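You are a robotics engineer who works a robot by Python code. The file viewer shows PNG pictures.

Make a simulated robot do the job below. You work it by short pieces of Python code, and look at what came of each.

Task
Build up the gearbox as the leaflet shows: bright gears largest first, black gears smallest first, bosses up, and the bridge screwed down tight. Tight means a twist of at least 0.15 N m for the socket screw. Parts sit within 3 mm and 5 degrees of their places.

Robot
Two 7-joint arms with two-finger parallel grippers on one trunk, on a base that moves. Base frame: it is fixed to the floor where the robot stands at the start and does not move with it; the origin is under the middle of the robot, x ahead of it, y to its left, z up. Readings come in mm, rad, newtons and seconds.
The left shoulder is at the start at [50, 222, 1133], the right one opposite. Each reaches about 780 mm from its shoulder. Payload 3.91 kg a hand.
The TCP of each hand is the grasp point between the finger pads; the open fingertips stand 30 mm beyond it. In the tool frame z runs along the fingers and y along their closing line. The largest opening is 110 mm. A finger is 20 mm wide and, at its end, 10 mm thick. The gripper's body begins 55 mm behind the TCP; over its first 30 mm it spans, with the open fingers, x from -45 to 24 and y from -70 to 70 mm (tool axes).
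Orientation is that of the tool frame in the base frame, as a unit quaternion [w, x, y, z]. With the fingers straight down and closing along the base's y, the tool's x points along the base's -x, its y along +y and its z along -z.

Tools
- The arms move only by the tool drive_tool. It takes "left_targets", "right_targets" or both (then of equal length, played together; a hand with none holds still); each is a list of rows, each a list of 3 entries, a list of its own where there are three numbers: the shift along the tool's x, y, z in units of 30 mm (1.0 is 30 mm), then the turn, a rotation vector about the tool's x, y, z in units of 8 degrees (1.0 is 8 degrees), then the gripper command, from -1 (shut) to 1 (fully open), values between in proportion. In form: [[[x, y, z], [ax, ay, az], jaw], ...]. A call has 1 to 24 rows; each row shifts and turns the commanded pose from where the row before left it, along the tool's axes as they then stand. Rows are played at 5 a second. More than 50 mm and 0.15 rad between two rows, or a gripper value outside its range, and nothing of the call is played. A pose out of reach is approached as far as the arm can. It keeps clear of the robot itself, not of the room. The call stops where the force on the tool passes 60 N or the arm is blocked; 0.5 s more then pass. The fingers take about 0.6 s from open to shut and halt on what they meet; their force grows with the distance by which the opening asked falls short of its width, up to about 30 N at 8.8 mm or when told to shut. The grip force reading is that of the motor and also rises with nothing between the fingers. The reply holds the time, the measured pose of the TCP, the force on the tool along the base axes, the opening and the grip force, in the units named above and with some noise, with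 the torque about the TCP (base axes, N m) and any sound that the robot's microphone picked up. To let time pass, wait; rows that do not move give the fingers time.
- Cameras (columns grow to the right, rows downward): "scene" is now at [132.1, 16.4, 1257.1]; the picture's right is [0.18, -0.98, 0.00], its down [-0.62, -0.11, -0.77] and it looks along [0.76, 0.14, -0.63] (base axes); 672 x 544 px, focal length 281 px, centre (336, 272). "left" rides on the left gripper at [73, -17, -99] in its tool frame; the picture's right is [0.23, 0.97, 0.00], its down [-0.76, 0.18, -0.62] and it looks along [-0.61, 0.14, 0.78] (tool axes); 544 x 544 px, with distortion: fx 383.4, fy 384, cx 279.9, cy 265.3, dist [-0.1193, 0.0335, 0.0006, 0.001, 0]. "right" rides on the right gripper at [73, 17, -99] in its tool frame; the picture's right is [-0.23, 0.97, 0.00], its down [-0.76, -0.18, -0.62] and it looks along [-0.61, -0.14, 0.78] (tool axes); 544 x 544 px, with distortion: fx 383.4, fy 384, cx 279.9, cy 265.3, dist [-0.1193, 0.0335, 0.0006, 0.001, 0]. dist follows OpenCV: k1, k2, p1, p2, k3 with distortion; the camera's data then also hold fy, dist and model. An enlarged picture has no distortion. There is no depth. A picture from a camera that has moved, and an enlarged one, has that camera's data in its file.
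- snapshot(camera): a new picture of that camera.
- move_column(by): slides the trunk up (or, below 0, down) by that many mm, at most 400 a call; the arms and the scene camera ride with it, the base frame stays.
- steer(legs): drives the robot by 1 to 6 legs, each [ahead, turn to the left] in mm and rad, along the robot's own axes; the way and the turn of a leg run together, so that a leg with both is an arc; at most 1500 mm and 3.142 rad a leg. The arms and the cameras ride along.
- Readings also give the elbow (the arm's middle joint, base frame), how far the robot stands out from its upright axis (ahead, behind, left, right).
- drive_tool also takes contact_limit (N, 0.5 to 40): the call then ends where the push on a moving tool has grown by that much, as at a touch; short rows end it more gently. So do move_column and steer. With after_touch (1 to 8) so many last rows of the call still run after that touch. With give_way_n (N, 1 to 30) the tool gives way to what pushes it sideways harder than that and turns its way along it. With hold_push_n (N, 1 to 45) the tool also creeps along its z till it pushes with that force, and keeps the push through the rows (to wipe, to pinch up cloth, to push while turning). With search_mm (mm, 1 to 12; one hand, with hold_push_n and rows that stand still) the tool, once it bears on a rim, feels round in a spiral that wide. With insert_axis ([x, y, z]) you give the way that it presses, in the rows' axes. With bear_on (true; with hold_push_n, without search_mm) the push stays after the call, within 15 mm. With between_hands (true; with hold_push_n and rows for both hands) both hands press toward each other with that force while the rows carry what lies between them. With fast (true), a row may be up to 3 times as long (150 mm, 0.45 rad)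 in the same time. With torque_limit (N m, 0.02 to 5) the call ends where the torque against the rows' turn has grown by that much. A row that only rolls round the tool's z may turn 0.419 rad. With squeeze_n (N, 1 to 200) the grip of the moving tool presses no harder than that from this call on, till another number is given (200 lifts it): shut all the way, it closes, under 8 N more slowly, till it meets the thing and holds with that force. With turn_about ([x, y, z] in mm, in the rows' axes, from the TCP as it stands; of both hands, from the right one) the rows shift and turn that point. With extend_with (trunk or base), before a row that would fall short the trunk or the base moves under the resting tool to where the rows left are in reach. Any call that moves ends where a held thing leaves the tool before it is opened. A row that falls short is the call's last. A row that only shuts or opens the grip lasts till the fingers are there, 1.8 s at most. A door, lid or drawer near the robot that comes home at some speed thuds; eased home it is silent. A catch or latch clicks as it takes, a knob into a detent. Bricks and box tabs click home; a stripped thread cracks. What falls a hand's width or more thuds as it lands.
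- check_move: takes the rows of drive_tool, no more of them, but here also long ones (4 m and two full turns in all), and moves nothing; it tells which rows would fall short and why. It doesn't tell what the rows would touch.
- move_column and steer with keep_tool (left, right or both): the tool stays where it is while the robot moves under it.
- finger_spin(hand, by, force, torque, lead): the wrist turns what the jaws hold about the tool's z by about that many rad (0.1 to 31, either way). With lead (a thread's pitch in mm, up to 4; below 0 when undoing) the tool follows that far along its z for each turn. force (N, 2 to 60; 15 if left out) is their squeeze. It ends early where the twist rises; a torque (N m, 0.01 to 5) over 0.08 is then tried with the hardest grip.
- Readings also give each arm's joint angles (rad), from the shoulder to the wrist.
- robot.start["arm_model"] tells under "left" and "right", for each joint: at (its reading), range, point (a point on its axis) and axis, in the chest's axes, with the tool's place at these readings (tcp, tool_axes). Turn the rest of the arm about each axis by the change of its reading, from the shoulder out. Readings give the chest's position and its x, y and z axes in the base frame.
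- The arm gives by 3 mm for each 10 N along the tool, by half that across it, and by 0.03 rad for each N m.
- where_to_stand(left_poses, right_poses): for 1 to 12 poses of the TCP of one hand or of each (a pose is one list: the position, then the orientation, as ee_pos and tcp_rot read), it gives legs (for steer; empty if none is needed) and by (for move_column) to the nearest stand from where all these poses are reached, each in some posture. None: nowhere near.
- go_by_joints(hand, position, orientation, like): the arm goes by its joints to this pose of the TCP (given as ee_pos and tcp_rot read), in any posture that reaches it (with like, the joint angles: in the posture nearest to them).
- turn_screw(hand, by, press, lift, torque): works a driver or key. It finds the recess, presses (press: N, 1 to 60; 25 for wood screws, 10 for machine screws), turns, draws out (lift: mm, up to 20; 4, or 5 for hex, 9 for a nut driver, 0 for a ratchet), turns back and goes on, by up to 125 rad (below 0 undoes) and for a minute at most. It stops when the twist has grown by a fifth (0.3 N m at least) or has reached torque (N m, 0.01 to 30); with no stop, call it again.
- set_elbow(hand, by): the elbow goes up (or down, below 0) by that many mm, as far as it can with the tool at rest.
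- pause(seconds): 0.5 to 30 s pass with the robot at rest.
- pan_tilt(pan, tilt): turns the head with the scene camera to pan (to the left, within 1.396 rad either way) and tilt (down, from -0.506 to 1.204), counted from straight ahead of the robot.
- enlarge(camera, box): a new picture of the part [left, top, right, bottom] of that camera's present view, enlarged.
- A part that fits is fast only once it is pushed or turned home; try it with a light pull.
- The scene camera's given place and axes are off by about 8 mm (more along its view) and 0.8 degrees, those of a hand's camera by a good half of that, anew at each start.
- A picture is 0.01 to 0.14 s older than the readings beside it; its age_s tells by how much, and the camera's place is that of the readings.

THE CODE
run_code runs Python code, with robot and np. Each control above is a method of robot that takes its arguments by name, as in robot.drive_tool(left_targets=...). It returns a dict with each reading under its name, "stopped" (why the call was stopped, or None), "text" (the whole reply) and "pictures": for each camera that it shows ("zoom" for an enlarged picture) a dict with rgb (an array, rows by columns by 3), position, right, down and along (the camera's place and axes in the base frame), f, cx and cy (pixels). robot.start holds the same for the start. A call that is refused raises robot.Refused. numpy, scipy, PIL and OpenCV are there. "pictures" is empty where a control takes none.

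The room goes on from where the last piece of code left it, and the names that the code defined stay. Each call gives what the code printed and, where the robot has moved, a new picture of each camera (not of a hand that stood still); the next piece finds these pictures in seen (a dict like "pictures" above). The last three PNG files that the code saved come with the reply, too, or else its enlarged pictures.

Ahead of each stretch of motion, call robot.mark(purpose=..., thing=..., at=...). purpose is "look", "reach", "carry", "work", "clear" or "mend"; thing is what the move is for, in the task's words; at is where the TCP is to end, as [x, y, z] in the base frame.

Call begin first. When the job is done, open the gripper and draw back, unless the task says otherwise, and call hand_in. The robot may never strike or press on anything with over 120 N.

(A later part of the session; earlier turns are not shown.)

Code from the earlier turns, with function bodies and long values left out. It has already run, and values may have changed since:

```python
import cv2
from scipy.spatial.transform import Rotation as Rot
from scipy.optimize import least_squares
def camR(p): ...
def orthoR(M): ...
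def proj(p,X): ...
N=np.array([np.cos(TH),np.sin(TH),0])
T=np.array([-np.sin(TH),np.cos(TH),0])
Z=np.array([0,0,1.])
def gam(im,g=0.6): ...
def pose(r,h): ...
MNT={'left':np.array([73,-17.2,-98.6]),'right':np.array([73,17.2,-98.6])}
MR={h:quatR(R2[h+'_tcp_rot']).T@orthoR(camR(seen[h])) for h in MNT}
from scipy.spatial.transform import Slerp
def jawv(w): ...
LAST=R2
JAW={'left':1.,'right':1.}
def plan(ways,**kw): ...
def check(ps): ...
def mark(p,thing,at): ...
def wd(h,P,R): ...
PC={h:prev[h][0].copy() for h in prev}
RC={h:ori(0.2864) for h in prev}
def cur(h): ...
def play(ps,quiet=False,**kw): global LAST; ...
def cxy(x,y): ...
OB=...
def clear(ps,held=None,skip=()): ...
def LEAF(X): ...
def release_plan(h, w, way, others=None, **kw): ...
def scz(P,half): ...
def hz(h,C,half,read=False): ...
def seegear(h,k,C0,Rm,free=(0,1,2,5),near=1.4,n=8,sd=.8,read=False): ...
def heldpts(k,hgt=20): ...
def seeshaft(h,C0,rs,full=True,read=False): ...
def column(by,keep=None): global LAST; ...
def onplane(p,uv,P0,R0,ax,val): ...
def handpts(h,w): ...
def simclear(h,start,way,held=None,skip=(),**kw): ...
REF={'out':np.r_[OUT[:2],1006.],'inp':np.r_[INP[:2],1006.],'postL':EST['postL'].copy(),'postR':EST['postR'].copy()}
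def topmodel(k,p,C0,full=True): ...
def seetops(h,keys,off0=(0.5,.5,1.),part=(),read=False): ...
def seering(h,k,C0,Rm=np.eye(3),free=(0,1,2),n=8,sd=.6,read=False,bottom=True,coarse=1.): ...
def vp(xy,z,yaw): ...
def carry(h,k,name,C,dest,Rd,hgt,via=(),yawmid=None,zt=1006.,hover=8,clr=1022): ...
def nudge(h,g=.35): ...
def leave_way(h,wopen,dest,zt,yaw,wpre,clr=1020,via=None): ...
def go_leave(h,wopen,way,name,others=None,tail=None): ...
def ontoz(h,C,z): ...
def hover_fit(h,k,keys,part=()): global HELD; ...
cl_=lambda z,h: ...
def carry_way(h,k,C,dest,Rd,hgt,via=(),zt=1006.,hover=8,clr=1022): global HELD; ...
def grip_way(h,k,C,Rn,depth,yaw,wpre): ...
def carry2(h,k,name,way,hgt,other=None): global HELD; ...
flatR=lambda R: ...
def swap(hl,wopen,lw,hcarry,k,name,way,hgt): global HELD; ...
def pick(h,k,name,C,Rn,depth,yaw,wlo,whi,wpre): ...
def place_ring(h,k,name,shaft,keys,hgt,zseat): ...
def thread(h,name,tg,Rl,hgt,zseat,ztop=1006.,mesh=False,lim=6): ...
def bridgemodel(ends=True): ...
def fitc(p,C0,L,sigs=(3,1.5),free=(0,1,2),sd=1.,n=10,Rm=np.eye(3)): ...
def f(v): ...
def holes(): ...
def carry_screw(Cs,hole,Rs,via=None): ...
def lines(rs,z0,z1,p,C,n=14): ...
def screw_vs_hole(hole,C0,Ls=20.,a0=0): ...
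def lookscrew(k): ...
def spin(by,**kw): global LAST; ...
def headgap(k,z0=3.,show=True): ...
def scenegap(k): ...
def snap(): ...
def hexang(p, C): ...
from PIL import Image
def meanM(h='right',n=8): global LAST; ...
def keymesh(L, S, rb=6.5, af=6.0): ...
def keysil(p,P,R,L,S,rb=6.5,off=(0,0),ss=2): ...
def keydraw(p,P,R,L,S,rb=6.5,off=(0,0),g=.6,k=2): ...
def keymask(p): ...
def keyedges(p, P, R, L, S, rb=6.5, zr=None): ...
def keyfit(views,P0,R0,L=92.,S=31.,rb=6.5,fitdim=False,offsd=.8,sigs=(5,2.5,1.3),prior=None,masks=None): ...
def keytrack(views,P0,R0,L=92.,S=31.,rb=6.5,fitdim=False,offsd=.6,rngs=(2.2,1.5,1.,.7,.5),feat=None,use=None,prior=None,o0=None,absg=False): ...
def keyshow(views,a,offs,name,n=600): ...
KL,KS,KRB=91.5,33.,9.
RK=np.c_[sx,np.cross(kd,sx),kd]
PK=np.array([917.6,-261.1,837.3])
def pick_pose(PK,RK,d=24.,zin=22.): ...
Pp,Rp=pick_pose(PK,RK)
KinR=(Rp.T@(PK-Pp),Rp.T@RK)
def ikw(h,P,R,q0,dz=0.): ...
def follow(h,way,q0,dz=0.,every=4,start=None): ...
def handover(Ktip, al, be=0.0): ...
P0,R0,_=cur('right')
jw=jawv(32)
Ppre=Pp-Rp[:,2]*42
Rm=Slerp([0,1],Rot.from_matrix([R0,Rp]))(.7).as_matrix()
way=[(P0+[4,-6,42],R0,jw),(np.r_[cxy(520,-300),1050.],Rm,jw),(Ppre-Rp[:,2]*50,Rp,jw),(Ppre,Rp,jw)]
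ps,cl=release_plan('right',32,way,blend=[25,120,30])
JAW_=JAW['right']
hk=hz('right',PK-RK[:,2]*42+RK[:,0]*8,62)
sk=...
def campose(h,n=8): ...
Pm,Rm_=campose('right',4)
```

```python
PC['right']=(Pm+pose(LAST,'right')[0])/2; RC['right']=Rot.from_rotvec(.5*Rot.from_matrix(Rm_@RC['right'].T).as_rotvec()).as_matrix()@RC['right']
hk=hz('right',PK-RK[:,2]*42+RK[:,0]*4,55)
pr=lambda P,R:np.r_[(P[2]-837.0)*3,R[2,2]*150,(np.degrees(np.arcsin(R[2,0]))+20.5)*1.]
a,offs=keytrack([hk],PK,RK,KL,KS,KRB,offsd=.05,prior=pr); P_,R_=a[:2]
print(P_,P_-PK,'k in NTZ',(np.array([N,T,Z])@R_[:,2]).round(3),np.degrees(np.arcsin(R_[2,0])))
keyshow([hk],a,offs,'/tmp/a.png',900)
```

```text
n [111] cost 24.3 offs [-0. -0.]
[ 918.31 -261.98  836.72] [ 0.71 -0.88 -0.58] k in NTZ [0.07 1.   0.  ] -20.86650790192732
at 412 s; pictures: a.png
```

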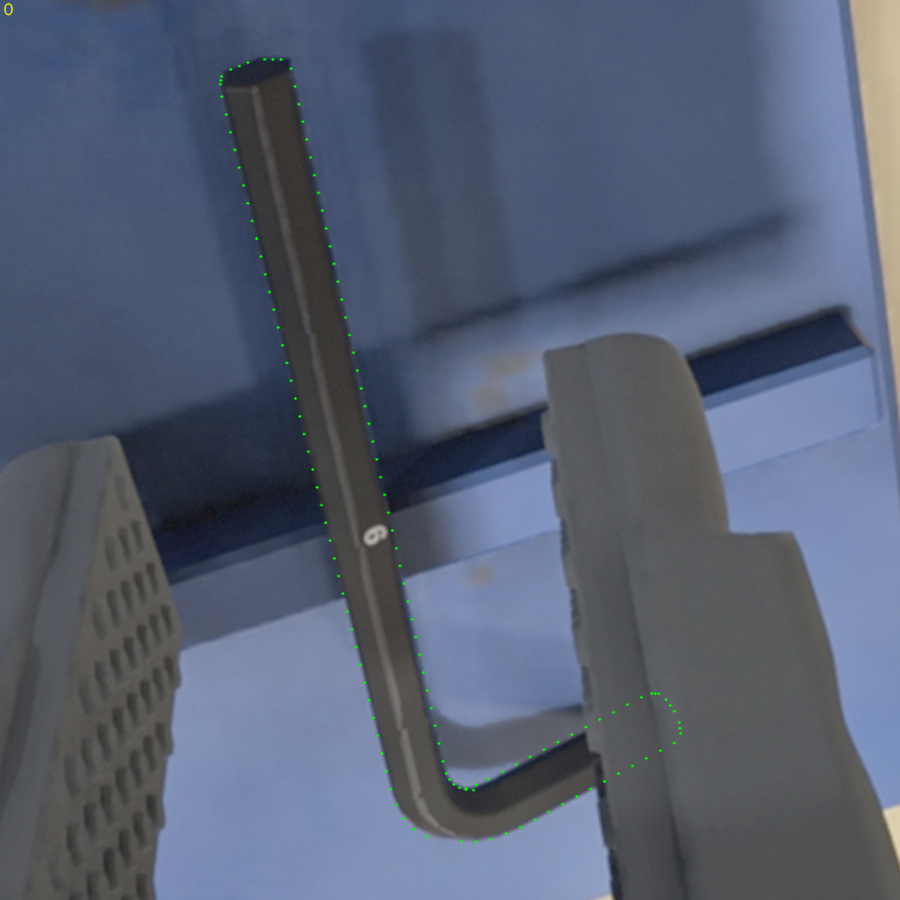

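```python
PK,RK=P_.copy(),R_.copy(); KEY0=(PK.copy(),RK.copy())
Pp,Rp=pick_pose(PK,RK,24,23); jw=jawv(20)
ps=plan({'right':[(Pp-Rp[:,2]*14,Rp,jw),(Pp,Rp,jw)]},step=16,blend=8)
ps['right']+= [(Pp,Rp,jw),(Pp,Rp,-1.)]
print(len(ps['right']))
mark('reach','hex key',Pp); r=play(ps,squeeze_n=200)
snap(); hk=hz('right',PK-RK[:,2]*35,55); sk=scz(PK-RK[:,2]*42,75)
keyshow([hk,sk],(PK,RK,KL,KS,KRB),[0,0],'/tmp/a.png',700)
```

```text
6
right 6 rows t 413.1 pos [ 917.  -286.   860.5] err [-2.75  0.27  1.13] rot [-0.03 -0.1  -0.13] F [0.8, 0.2, 0.4] M [0.0, 0.0, 0.0] w 5.3 30.3 elbow [622.4, -383.8, 1103.0]
at 413 s; pictures: scene, right, a.png
```

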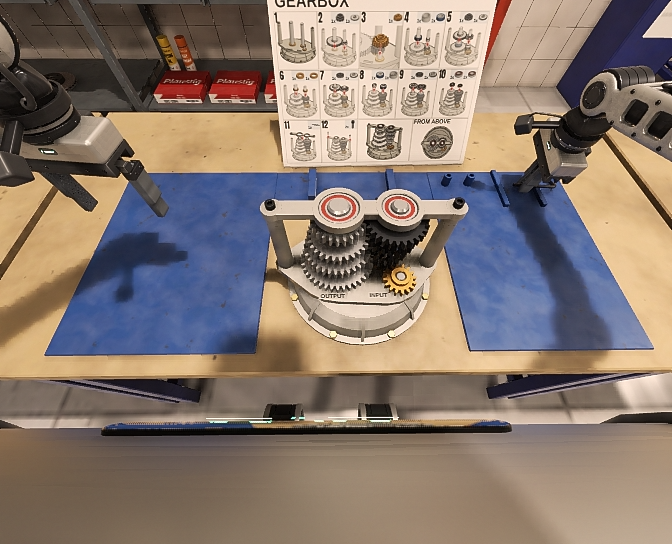

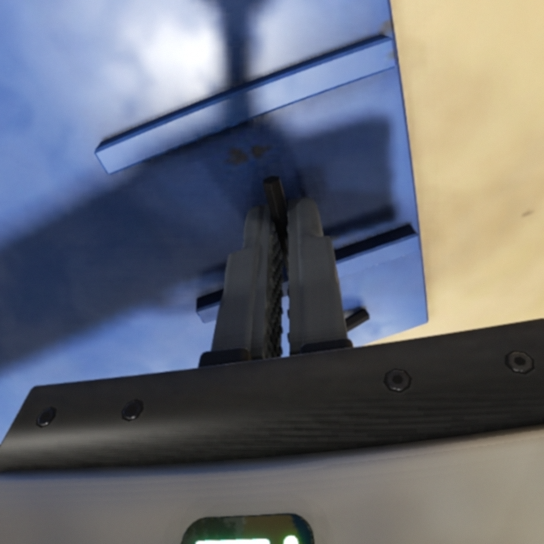

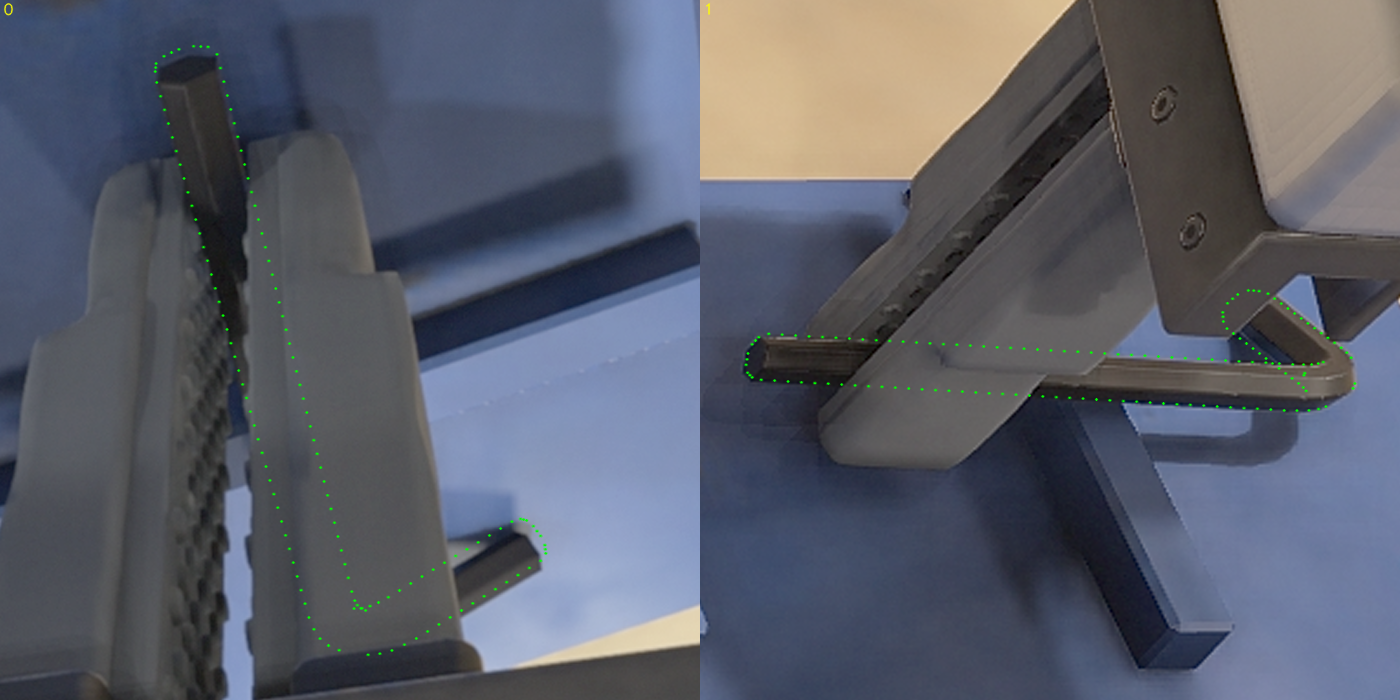

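```python
PC['right']=PC['right']+.6*(pose(LAST,'right')[0]-PC['right']); GRK=cur('right')[:2]; CH=np.array(LAST['chest position']); print(CH,pose(LAST,'left')[0]-PC['left'])
KinR=(np.array([24.,0,24.]),KinR[1])
KP=np.vstack([np.linspace([0,0,0],[0,0,-KL],24),np.linspace([0,0,-KL],[KS,0,-KL],9)]); 
def handhand(ps,holder='right',Kin=None):
    Kin=Kin or KinR; out=[]
    for a,b in zip(ps['left'],ps['right']):
        A=np.vstack(list(handpts('left',max(6,(a[2]+1)*55)).values()))@a[1].T+a[0]; B=np.vstack(list(handpts('right',max(6,(b[2]+1)*55)).values()))@b[1].T+b[0]
        h=a if holder=='left' else b; K=(KP@Kin[1].T+Kin[0])@h[1].T+h[0]
        out.append((cKDTree(A).query(B)[0].min(),cKDTree(B if holder=='left' else A).query(K)[0].min()-3.5))
    return np.array(out).round().T
from scipy.spatial import cKDTree
Kt=np.r_[cxy(385,-165),1062.]; (Pr,Rr),(Pl,Rl)=handover(Kt,np.radians(58),-.25)
P0,R0,_=cur('right'); sl=Slerp([0,1],Rot.from_matrix([R0,Rr])); print(np.degrees(Rot.from_matrix(R0.T@Rr).magnitude()))
wayR=[(P0+[-3,0,28],sl(.035).as_matrix(),-1),(np.r_[cxy(520,-400),1045.],sl(.5).as_matrix(),-1),(Pr,Rr,-1)]
Plp=Pl-Rl[:,2]*62; PL0,RL0,_=cur('left'); sl2=Slerp([0,1],Rot.from_matrix([RL0,Rl]))
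wayL=[(np.r_[cxy(365,130),1150.],sl2(.55).as_matrix(),jawv(60)),(Plp-Rl[:,2]*35,Rl,jawv(36)),(Plp,Rl,jawv(36))]
ps=plan({'right':wayR,'left':wayL},astep=.138,blend=[60,150]); print(len(ps['right']))
print(clear(ps,{'right':KP@KinR[1].T+KinR[0]})); print(handhand(ps))
qR=np.array(LAST['right_joint angles']); qL=np.array(LAST['left_joint angles'])
follow('right',wayR,qR); follow('left',wayL+[(Pl,Rl,0)],qL); print(wd('right',Pr,Rr),wd('left',Pl,Rl))
if len(ps['right'])<=24: print(check(ps))
print(np.array([np.r_[p[0],q[0]] for p,q in zip(ps['right'],ps['left'])]).round())
```

```text
[ 256.1  -39.9 1167.8] [ 0.87 -0.2   0.35]
166.70388682735242
22
{'right': [(('held', 'headR'), 53.5), (('finger', 'headR'), 59.2), (('held', 'br17'), 60.4), (('held', 'br16'), 61.4), (('held', 'br15'), 63.9)], 'left': [(('finger', 'br0'), 84.7), (('finger', 'headL'), 85.0), (('finger', 'postL'), 94.5), (('finger', 'br1'), 95.0), (('finger', 'br2'), 105.3)]}
[[562. 546. 530. 509. 490. 477. 465. 454. 442. 430. 416. 393. 360. 327. 288. 236. 191. 157. 132. 104.  81.  71.]
 [653. 643. 628. 610. 591. 575. 559. 540. 520. 496. 468. 437. 399. 346. 292. 227. 169. 120.  81.  56.  38.  29.]]
right 22 rows maxerr 0.0 min [ 1.24  0.89 -1.41  1.04  1.38 -1.22 -0.74] max [ 1.3   1.5  -1.13  2.16  2.21 -0.79  1.74] end [ 1.26  1.38 -1.13  2.16  2.21 -0.88 -0.74]
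left 13 rows maxerr 0.0 min [ 1.71  0.15 -1.68  1.39 -1.49  1.28 -2.64] max [ 1.91  1.16 -1.33  2.02 -1.    1.59 -2.42] end [ 1.79  0.15 -1.42  1.46 -1.11  1.28 -2.59]
312.39060333655567 463.80442718492435
every row is in reach
[[ 917. -286.  875.  556.  352.  988.]
 [ 915. -286.  884.  557.  338. 1002.]
 [ 911. -285.  900.  558.  321. 1019.]
 [ 905. -284.  921.  560.  303. 1036.]
 [ 897. -282.  948.  561.  286. 1053.]
 [ 892. -281.  964.  563.  269. 1070.]
 [ 887. -280.  980.  564.  252. 1087.]
 [ 880. -277.  994.  566.  234. 1104.]
 [ 872. -271. 1008.  568.  217. 1121.]
 [ 862. -264. 1020.  572.  199. 1135.]
 [ 850. -256. 1031.  578.  180. 1148.]
 [ 837. -245. 1041.  585.  161. 1159.]
 [ 822. -233. 1050.  595.  141. 1168.]
 [ 806. -219. 1058.  606.  121. 1175.]
 [ 789. -204. 1065.  618.  101. 1183.]
 [ 769. -186. 1070.  634.   70. 1194.]
 [ 750. -168. 1075.  648.   44. 1202.]
 [ 731. -151. 1080.  659.   23. 1206.]
 [ 712. -133. 1085.  666.    9. 1207.]
 [ 692. -115. 1090.  669.    0. 1204.]
 [ 678. -102. 1094.  669.   -7. 1194.]
 [ 672.  -97. 1095.  670.  -11. 1188.]]
at 413 s; pictures: scene
```

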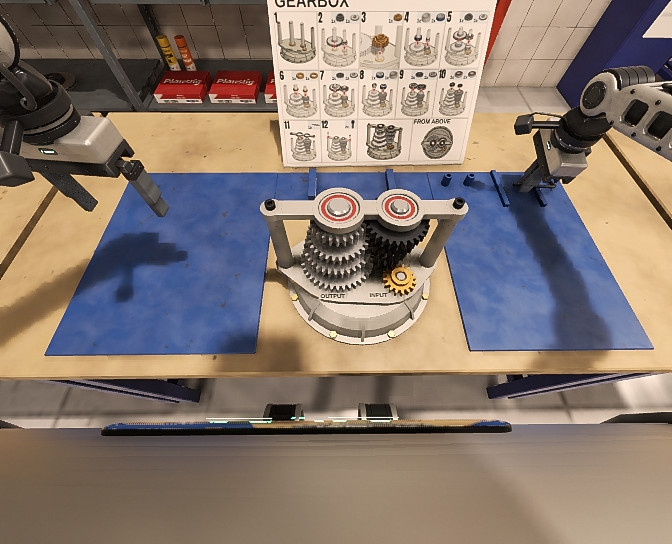

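```python
LIFTK=[(p[0].copy(),p[1].copy()) for p in ps['right']]; WAYR=wayR
mark('carry','hex key',Pr); r=play(ps)
def snap():
    for c in ('left','right','scene'): seen[c]=robot.snapshot(camera=c)['pictures'][c]
snap()
for h in ('left','right'):
    Pm,Rm_=campose(h,1); Pq,Rq=pose(LAST,h); PC[h]=PC[h]+.8*((Pm+Pq)/2-PC[h]); RC[h]=Rot.from_rotvec(.7*Rot.from_matrix([Rm_@RC[h].T,Rq@RC[h].T]).as_rotvec().mean(0)).as_matrix()@RC[h]
def keynow(h,Kin): P,R,_=cur(h); return P+R@Kin[0],R@Kin[1]
Pk,Rk=keynow('right',KinR); Ck=Pk+Rk@[8,0,-50]
vs=[hz('left',Pk+Rk@[10,0,-65],48),scz(Ck,60),hz('right',Ck,60)]
keyshow(vs,(Pk,Rk,KL,KS,KRB),[0,0,0],'/tmp/a.png',560)
```

```text
right 22 rows t 418.7 pos [ 671.8  -96.4 1094.1] err [-0.48  0.56 -0.97] rot [-0.23  0.05  0.24] F [-1.7, 0.4, 0.6] M [0.0, 0.03, 0.03] w 5.3 30.3 elbow [518.9, -492.7, 1150.8]
left 22 rows t 418.7 pos [ 669.6   -9.1 1192.9] err [0.08 1.58 4.96] rot [-0.2   0.11 -0.05] F [-0.4, 0.2, -0.1] M [-0.01, -0.01, 0.02] w 35.4 0.0 elbow [497.4, 307.2, 1253.6]
left mean [ 669.02   -9.25 1192.39] sd [0. 0. 0.] vs PC [-0.5   1.42  4.45] rot vs RC [-0.44  0.05 -0.13]
right mean [ 672.76  -96.65 1092.66] sd [0. 0. 0.] vs PC [ 0.48  0.31 -2.41] rot vs RC [-0.21  0.16  0.11]
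at 419 s; pictures: scene, right, left, a.png
```

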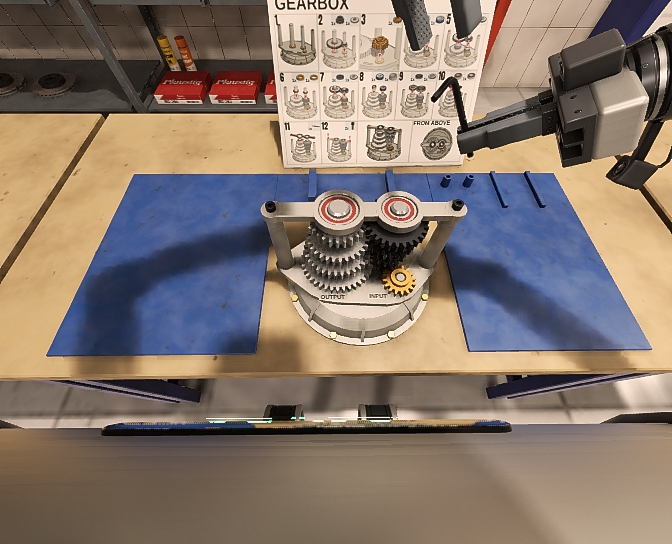

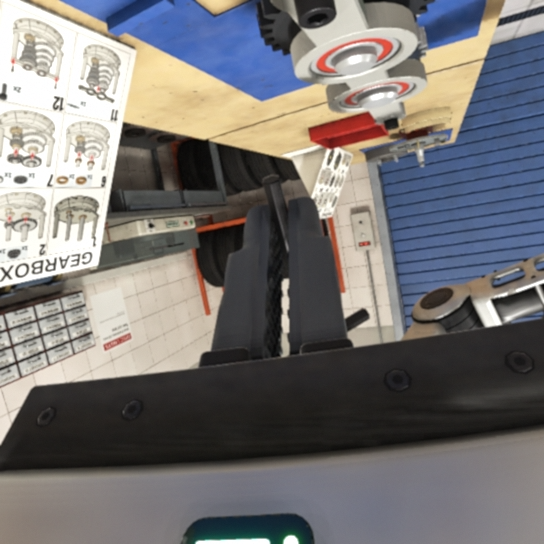

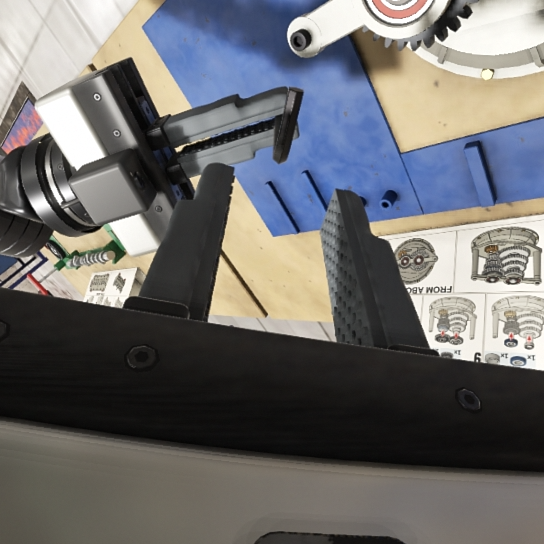

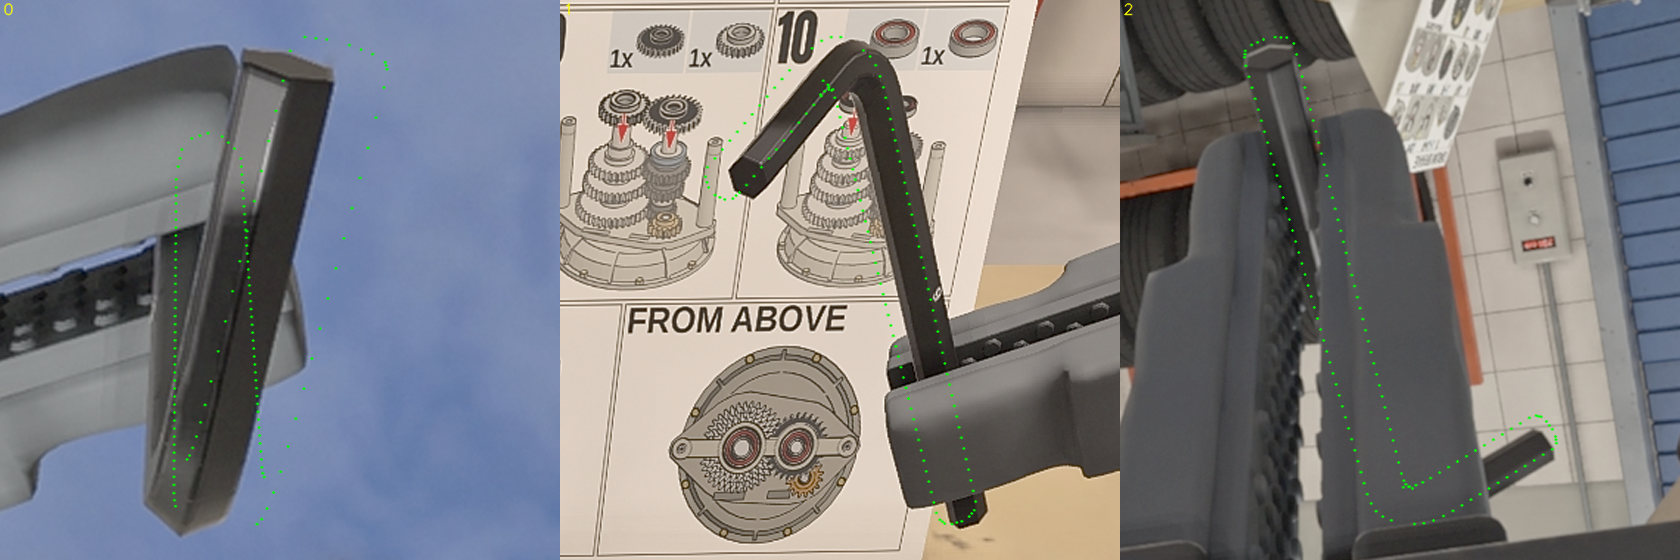

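```python
def keyshow2(p,a,o,name,k=2.):
    A,_=keyedges(p,*a); A=A+o; im=cv2.resize(gam(p['rgb'],.55),None,fx=k,fy=k,interpolation=cv2.INTER_CUBIC)
    for q in (A+.5)*k-.5: cv2.circle(im,tuple(np.round(q*16).astype(int).tolist()),16,(0,255,0),-1,cv2.LINE_AA,4)
    Image.fromarray(im).save(name)
vL=hz('left',Pk+Rk@[14,-1,-80],30); vS=scz(Ck+[0,-2,0],48); vR=hz('right',Pk+Rk@[8,0,-40],50)
keyshow2(vL,(Pk,Rk,KL,KS,KRB),0,'/tmp/a.png'); keyshow2(vS,(Pk,Rk,KL,KS,KRB),0,'/tmp/b.png'); keyshow2(vR,(Pk,Rk,KL,KS,KRB),0,'/tmp/c.png')
```

```text
at 419 s; pictures: a.png, b.png, c.png
```

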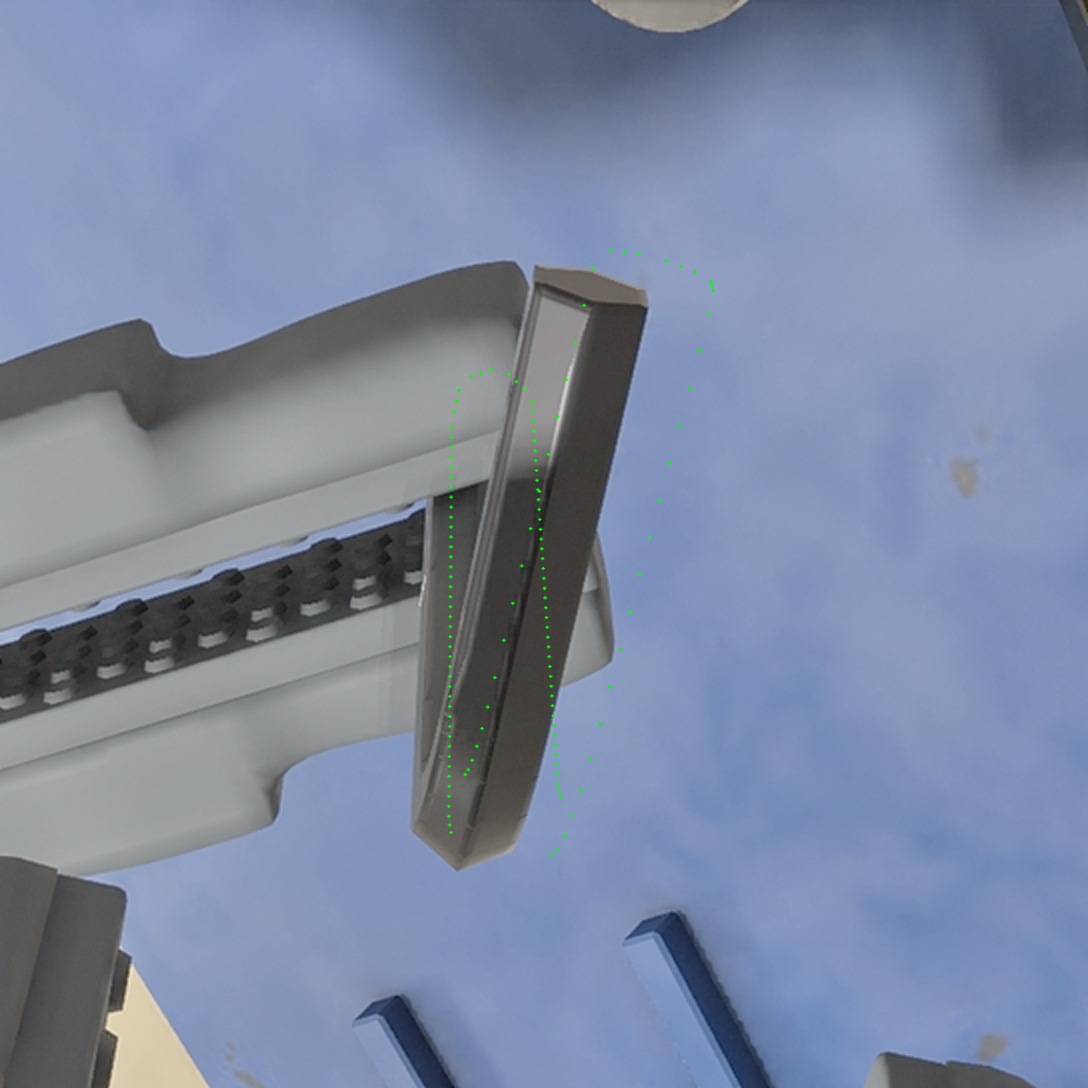

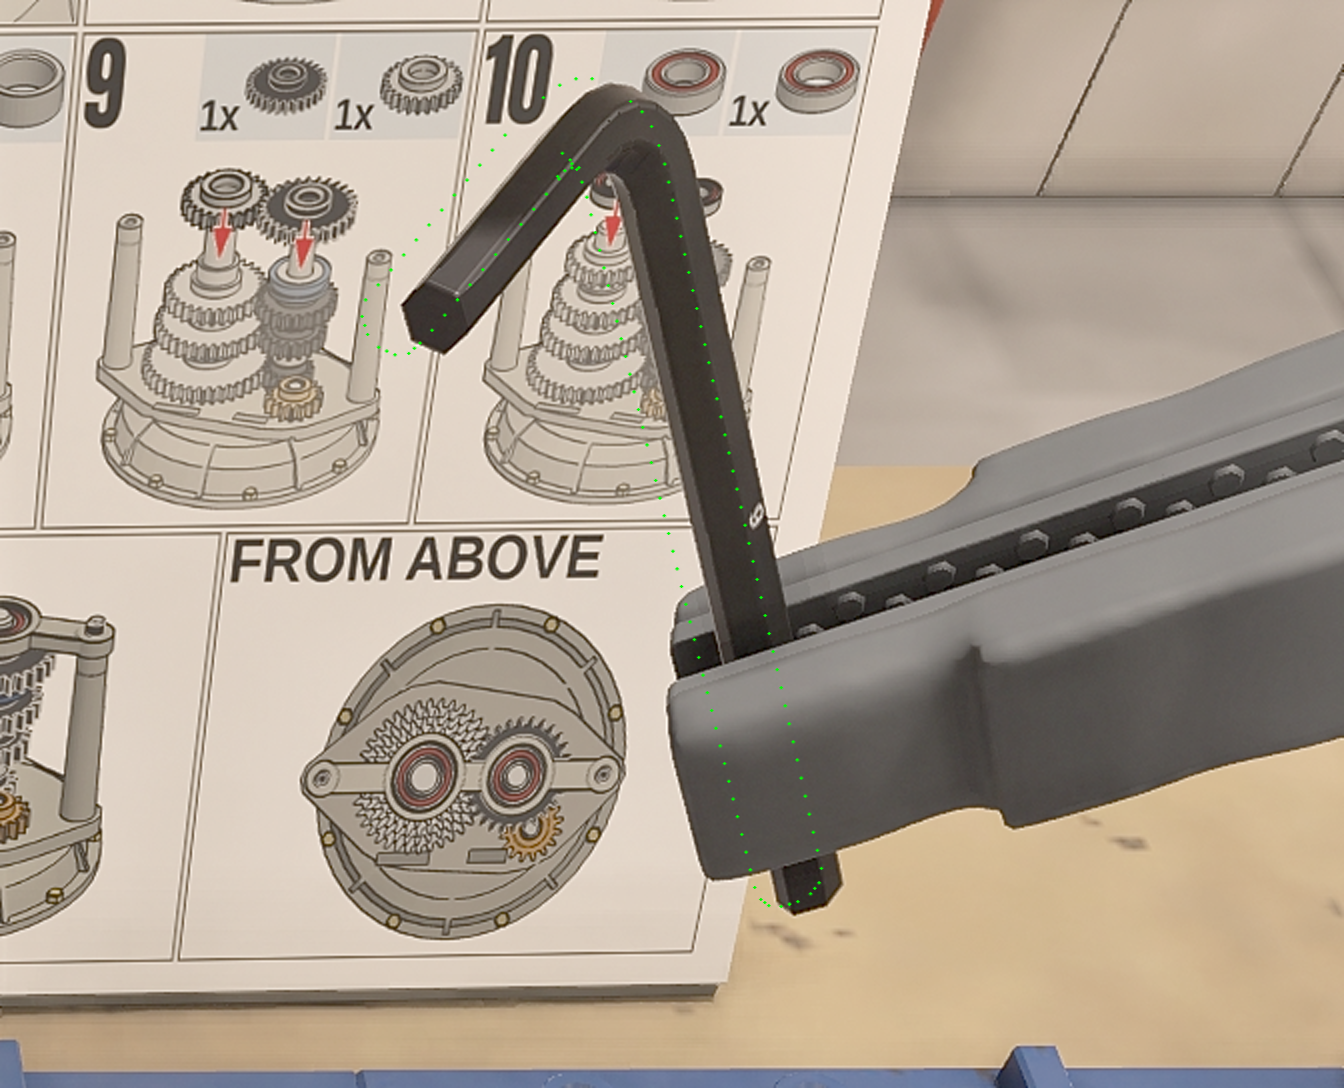

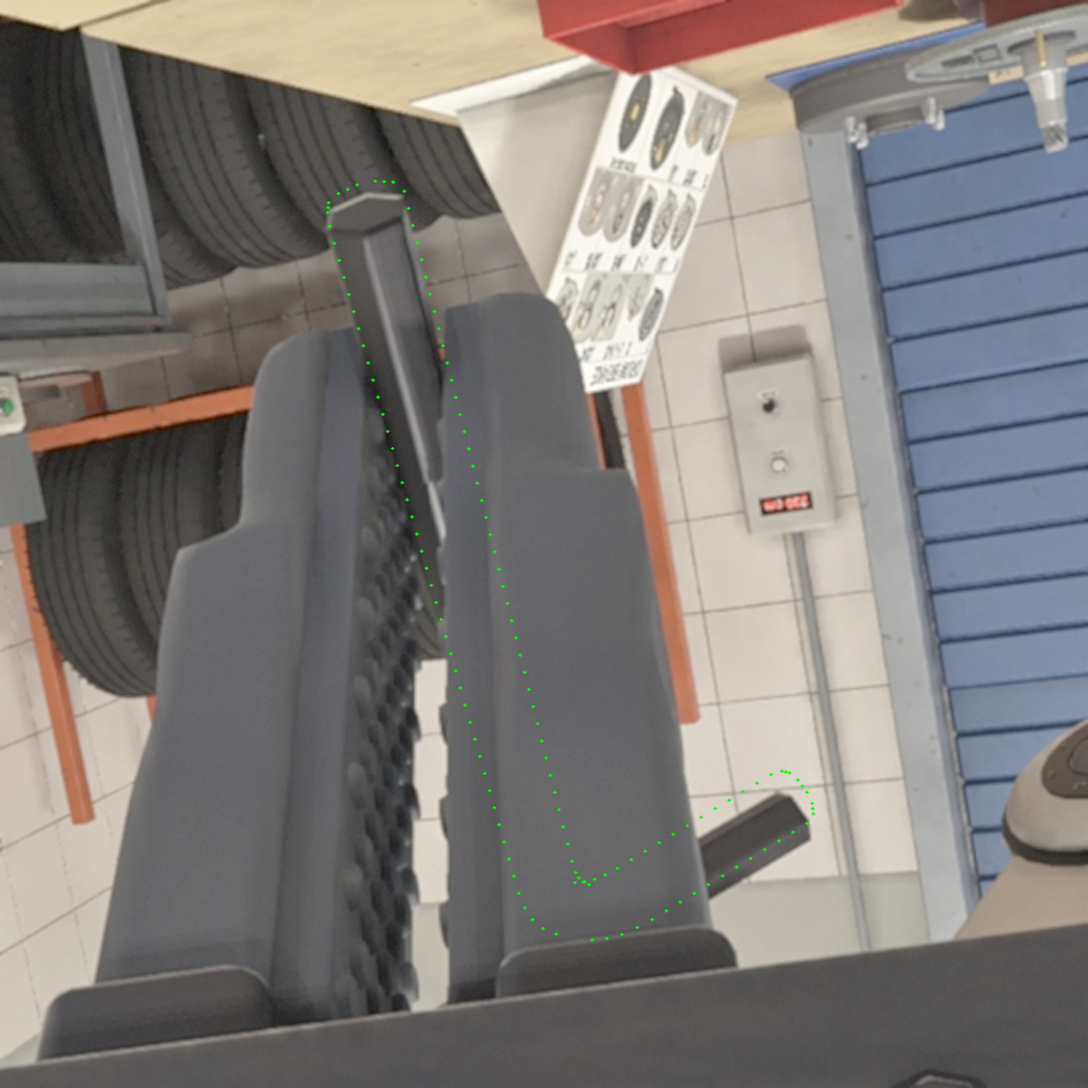

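```python
Pr_,Rr_,_=cur('right')
def kun(x):
    R=Rr_@Rot.from_rotvec([x[3],x[4],x[5]]).as_matrix()@KinR[1]; c=np.array([0,0,-24.]); P=Pr_+Rr_@(KinR[0]+KinR[1]@c+x[:3])-R@c; return P,R
ptsK=[(0,(591,286),'s'),(1,(433,320),'s'),(1,(807,882),'t'),(2,(368,212),'t'),(2,(793,818),'s')]; VV=[vL,vS,vR]
pxm=[p['f']/((Ck-p['position'])@p['along']) for p in VV]
def f(x):
    P,R=kun(x); r=[]
    for i,uv,w in ptsK:
        X=P+R@([KS+x[7],0,-KL-x[6]] if w=='s' else [0,0,0]); r+=list(((proj(VV[i],X)[0]-(np.array(uv)+.5)/2+.5)/pxm[i]+x[8+2*i:10+2*i])/.2)
    return np.r_[r,x[0]/2,x[1]/.1,x[2]/2,x[3]/.03,x[4]/.03,x[5]/.004,x[6]/1,x[7]/1,x[8:12]/2,x[12:]/.2]
o=least_squares(f,np.zeros(14)); x=o.x; print(x.round(3),o.cost); P1,R1=kun(x)
def inpoly(poly): 
    c=np.array(poly,np.float32)/2
    return lambda A:np.array([cv2.pointPolygonTest(c,(float(a[0]),float(a[1])),False)>=0 for a in A])
Gs=[inpoly([(380,60),(760,60),(800,630),(715,655),(600,240),(450,380),(380,380)]),inpoly([(750,875),(860,850),(860,930),(750,930)])]
Gr=[inpoly([(320,180),(420,170),(420,240),(320,250)]),inpoly([(712,830),(790,770),(830,830),(720,900)])]
use=[None,lambda A:(Gs[0](A)|Gs[1](A))&~inpoly([(560,140),(650,140),(650,240),(560,240)])(A),lambda A:Gr[1](A)]
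use[0]=lambda A:~inpoly([(440,330),(520,330),(520,470),(545,470),(560,720),(500,800),(432,790),(440,700),(470,480),(430,480)])(A)
def prK(P,R):
    p=Rr_.T@(P+R@[0,0,-24]-Pr_); k=Rr_.T@R[:,2]; t=(proj(vR,P)[0]-(np.array([368,212])+.5)/2+.5)/pxm[2]
    return np.r_[p[1]/.05,k[1]/.002,t/.08]
a,offs=keytrack(VV,P1,R1,KL+x[6],KS+x[7],KRB,fitdim=True,offsd=2.,rngs=(1.2,.8,.5,.4),use=use,prior=prK,o0=x[8:],feat=lambda rgb:np.log(rgb.astype(np.float32).mean(2)+10))
P2,R2=a[:2]; print(a[2:],'in right',Rr_.T@(P2-Pr_),np.degrees(Rot.from_matrix(Rr_.T@R2@KinR[1].T).as_rotvec()))
keyshow(VV,a,offs,'/tmp/a.png',600)
```

```text
[ 0.14  0.05 -2.7  -0.01 -0.01  0.   -1.4  -0.78  0.44 -1.08 -0.7   0.37  0.09  0.23] 9.927749705476844
n [53, 89, 19] cost 33.2 offs [-0.32 -0.42  0.66  1.4  -0.65  0.08]
(np.float64(90.96380169925901), np.float64(32.5187781160969), np.float64(10.042656238042358)) in right [23.58  0.12 22.57] [-1.54 -0.56  0.08]
at 419 s; pictures: a.png
```

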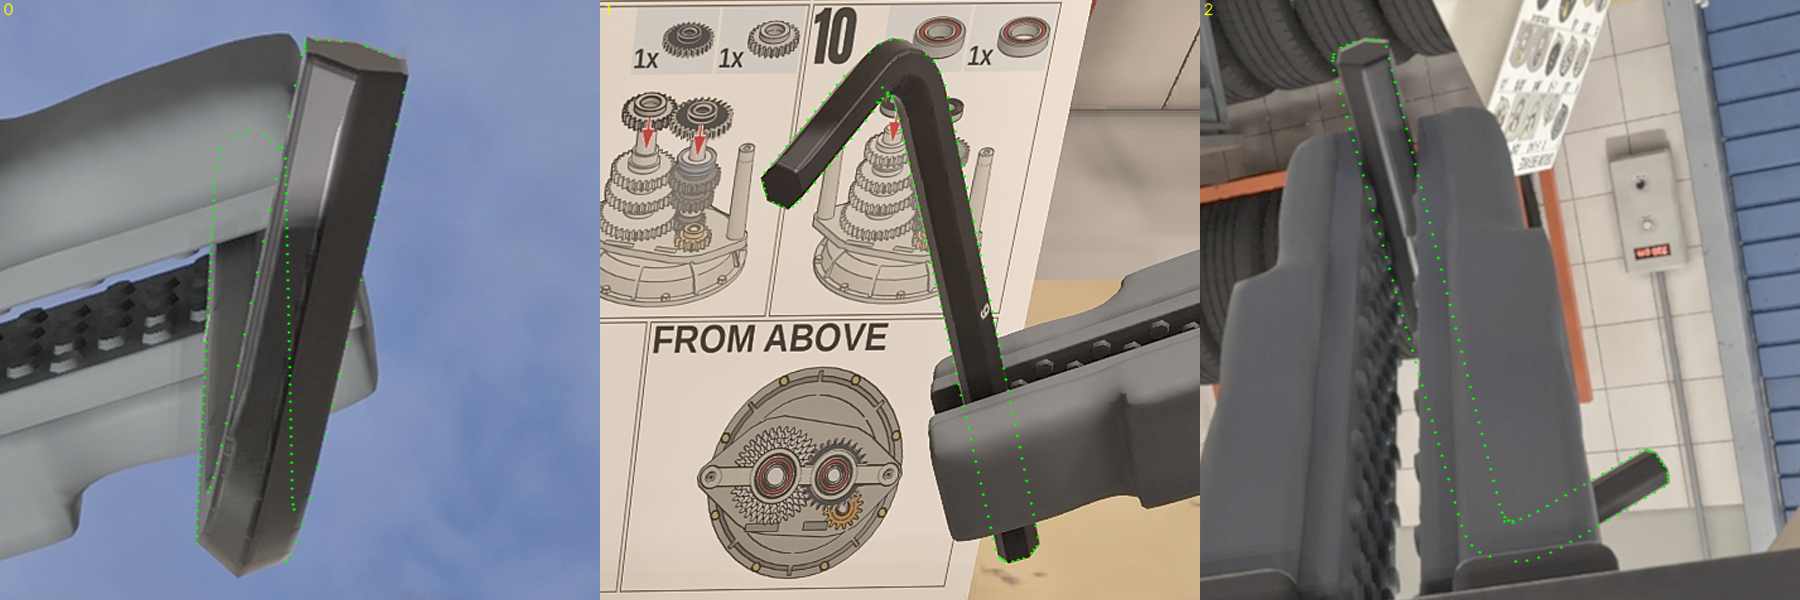

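```python
KL,KS,KRB=91.,32.5,10.
KinR=(Rr_.T@(P2-Pr_),Rr_.T@R2)
offL=(offs[0]/pxm[0]); PkL=P2+vL['right']*offL[0]+vL['down']*offL[1]; RkL=R2.copy(); VL1=vL
Pl=PkL-RkL[:,2]*78; Rl=RkL; print(np.degrees(Rot.from_matrix(RC['left'].T@Rl).as_rotvec()),RC['left'].T@(Pl-PC['left']))
ps=plan({'left':[(Pl-Rl[:,2]*45,Rl,jawv(30)),(Pl,Rl,jawv(22))]},step=20,blend=15)
print(len(ps['left']),handhand({'left':ps['left'],'right':[cur('right')]*len(ps['left'])}))
mark('reach','hex key',Pl); r=play(ps); snap()
vL=hz('left',PkL+RkL@[14,0,-70],36); vS=scz(PkL+RkL@[8,0,-50],52)
keyshow([vL,vS],(PkL,RkL,KL,KS,KRB),[0,0],'/tmp/a.png',800)
```

```text
[-0.55  0.31 -1.71] [ 0.14 -0.01 75.15]
5 [[66. 57. 40. 21. 13.]
 [23. 11. 10.  8.  7.]]
left 5 rows t 420.5 pos [ 670.   -49.2 1127.8] err [-0.4   0.28 -0.3 ] rot [ 0.09 -0.11  0.11] F [0.6, -0.2, -0.4] M [-0.01, -0.02, 0.0] w 22.4 0.0 elbow [516.2, 285.7, 1227.1]
at 421 s; pictures: scene, left, a.png
```

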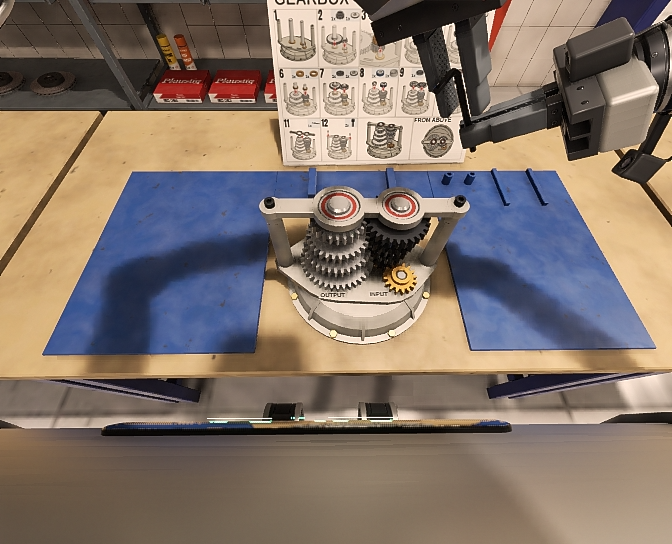

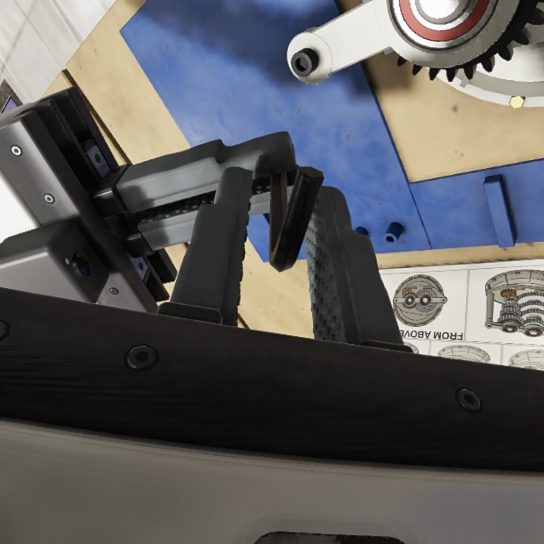

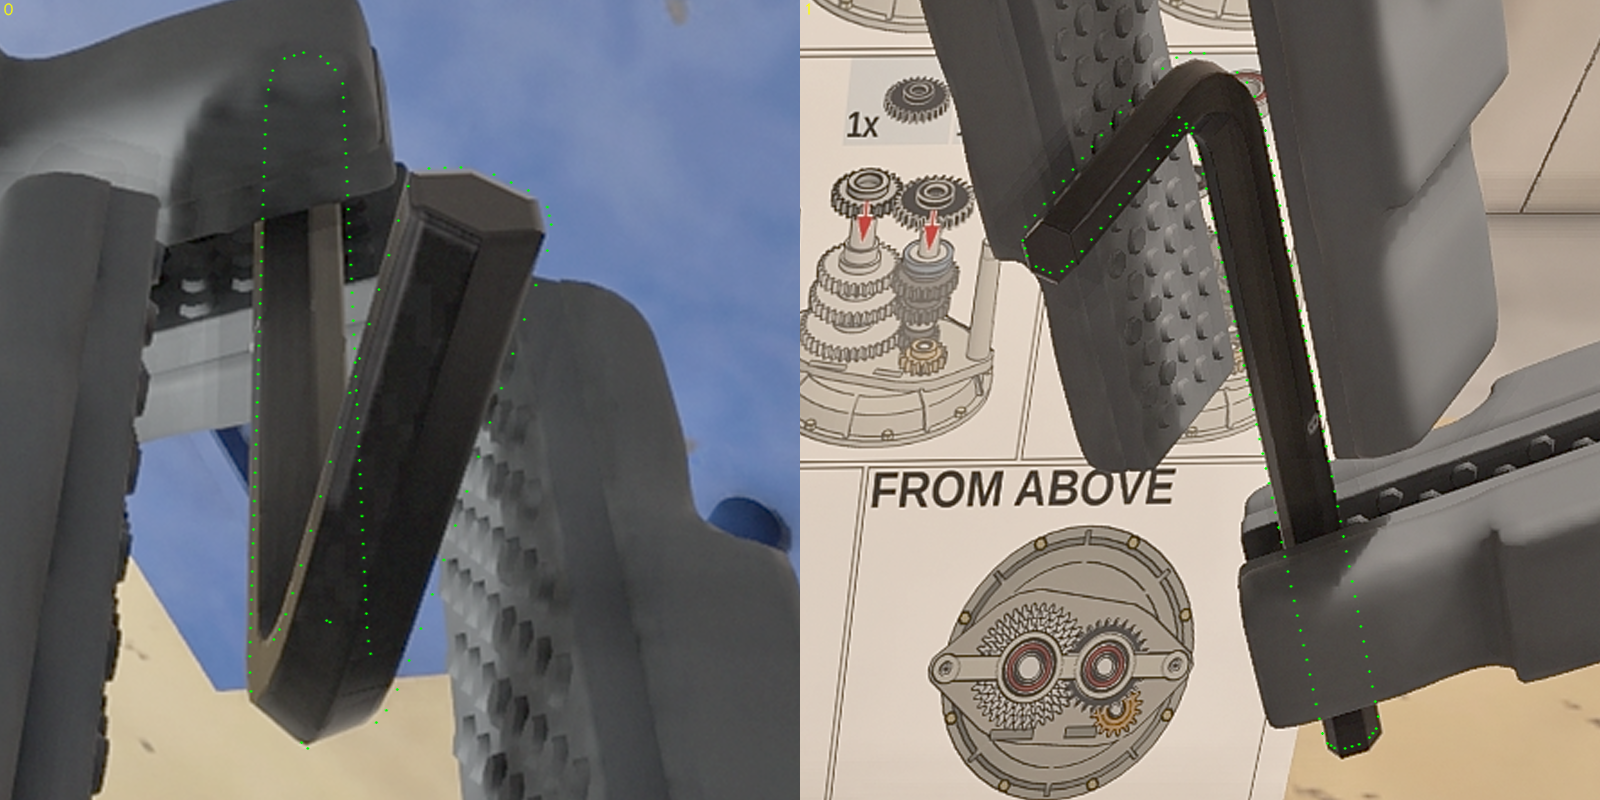

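```python
Pq,Rq,_=cur('left')
r=play({'left':[(Pq,Rq,-1.)]},squeeze_n=200); print(r['right_contact_force'],r['right_torque'],r['right_gripper_width'])
HAND={h:cur(h)[:2] for h in PC}
snap(); vL=hz('left',PkL+RkL@[14,0,-70],36); vS=scz(PkL+RkL@[8,0,-50],52)
keyshow([vL,vS],(PkL,RkL,KL,KS,KRB),[0,0],'/tmp/a.png',700)
for k in ('postR','postL'):
    pc=scz(REF[k]+[0,0,21],14); C0=REF[k]+[0,0,21.5 if k=='postR' else 20.4]; h_=hexang(pc,C0); print(k,h_[:3]); Image.fromarray(h_[3]).save('/tmp/%s.png'%k)
```

```text
left 1 rows t 421.1 pos [ 669.9  -49.5 1127.8] err [-0.5  -0.02 -0.3 ] rot [-0.01 -0.12 -0.01] F [-0.5, -0.1, 0.7] M [-0.07, 0.04, -0.06] w 5.4 30.2 elbow [517.1, 287.2, 1224.2]
[-0.1, 0.4, -1.1] [0.03, 0.01, 0.01] 5.3
postR (array([ 647.37,  -98.89, 1010.94]), np.float64(43.504837204607504), np.float64(0.6953825327117314))
postL (array([ 577.59,  128.37, 1009.86]), np.float64(40.74777792514671), np.float64(0.689861743773411))
at 421 s; pictures: scene, left, a.png, postR.png, postL.png
```

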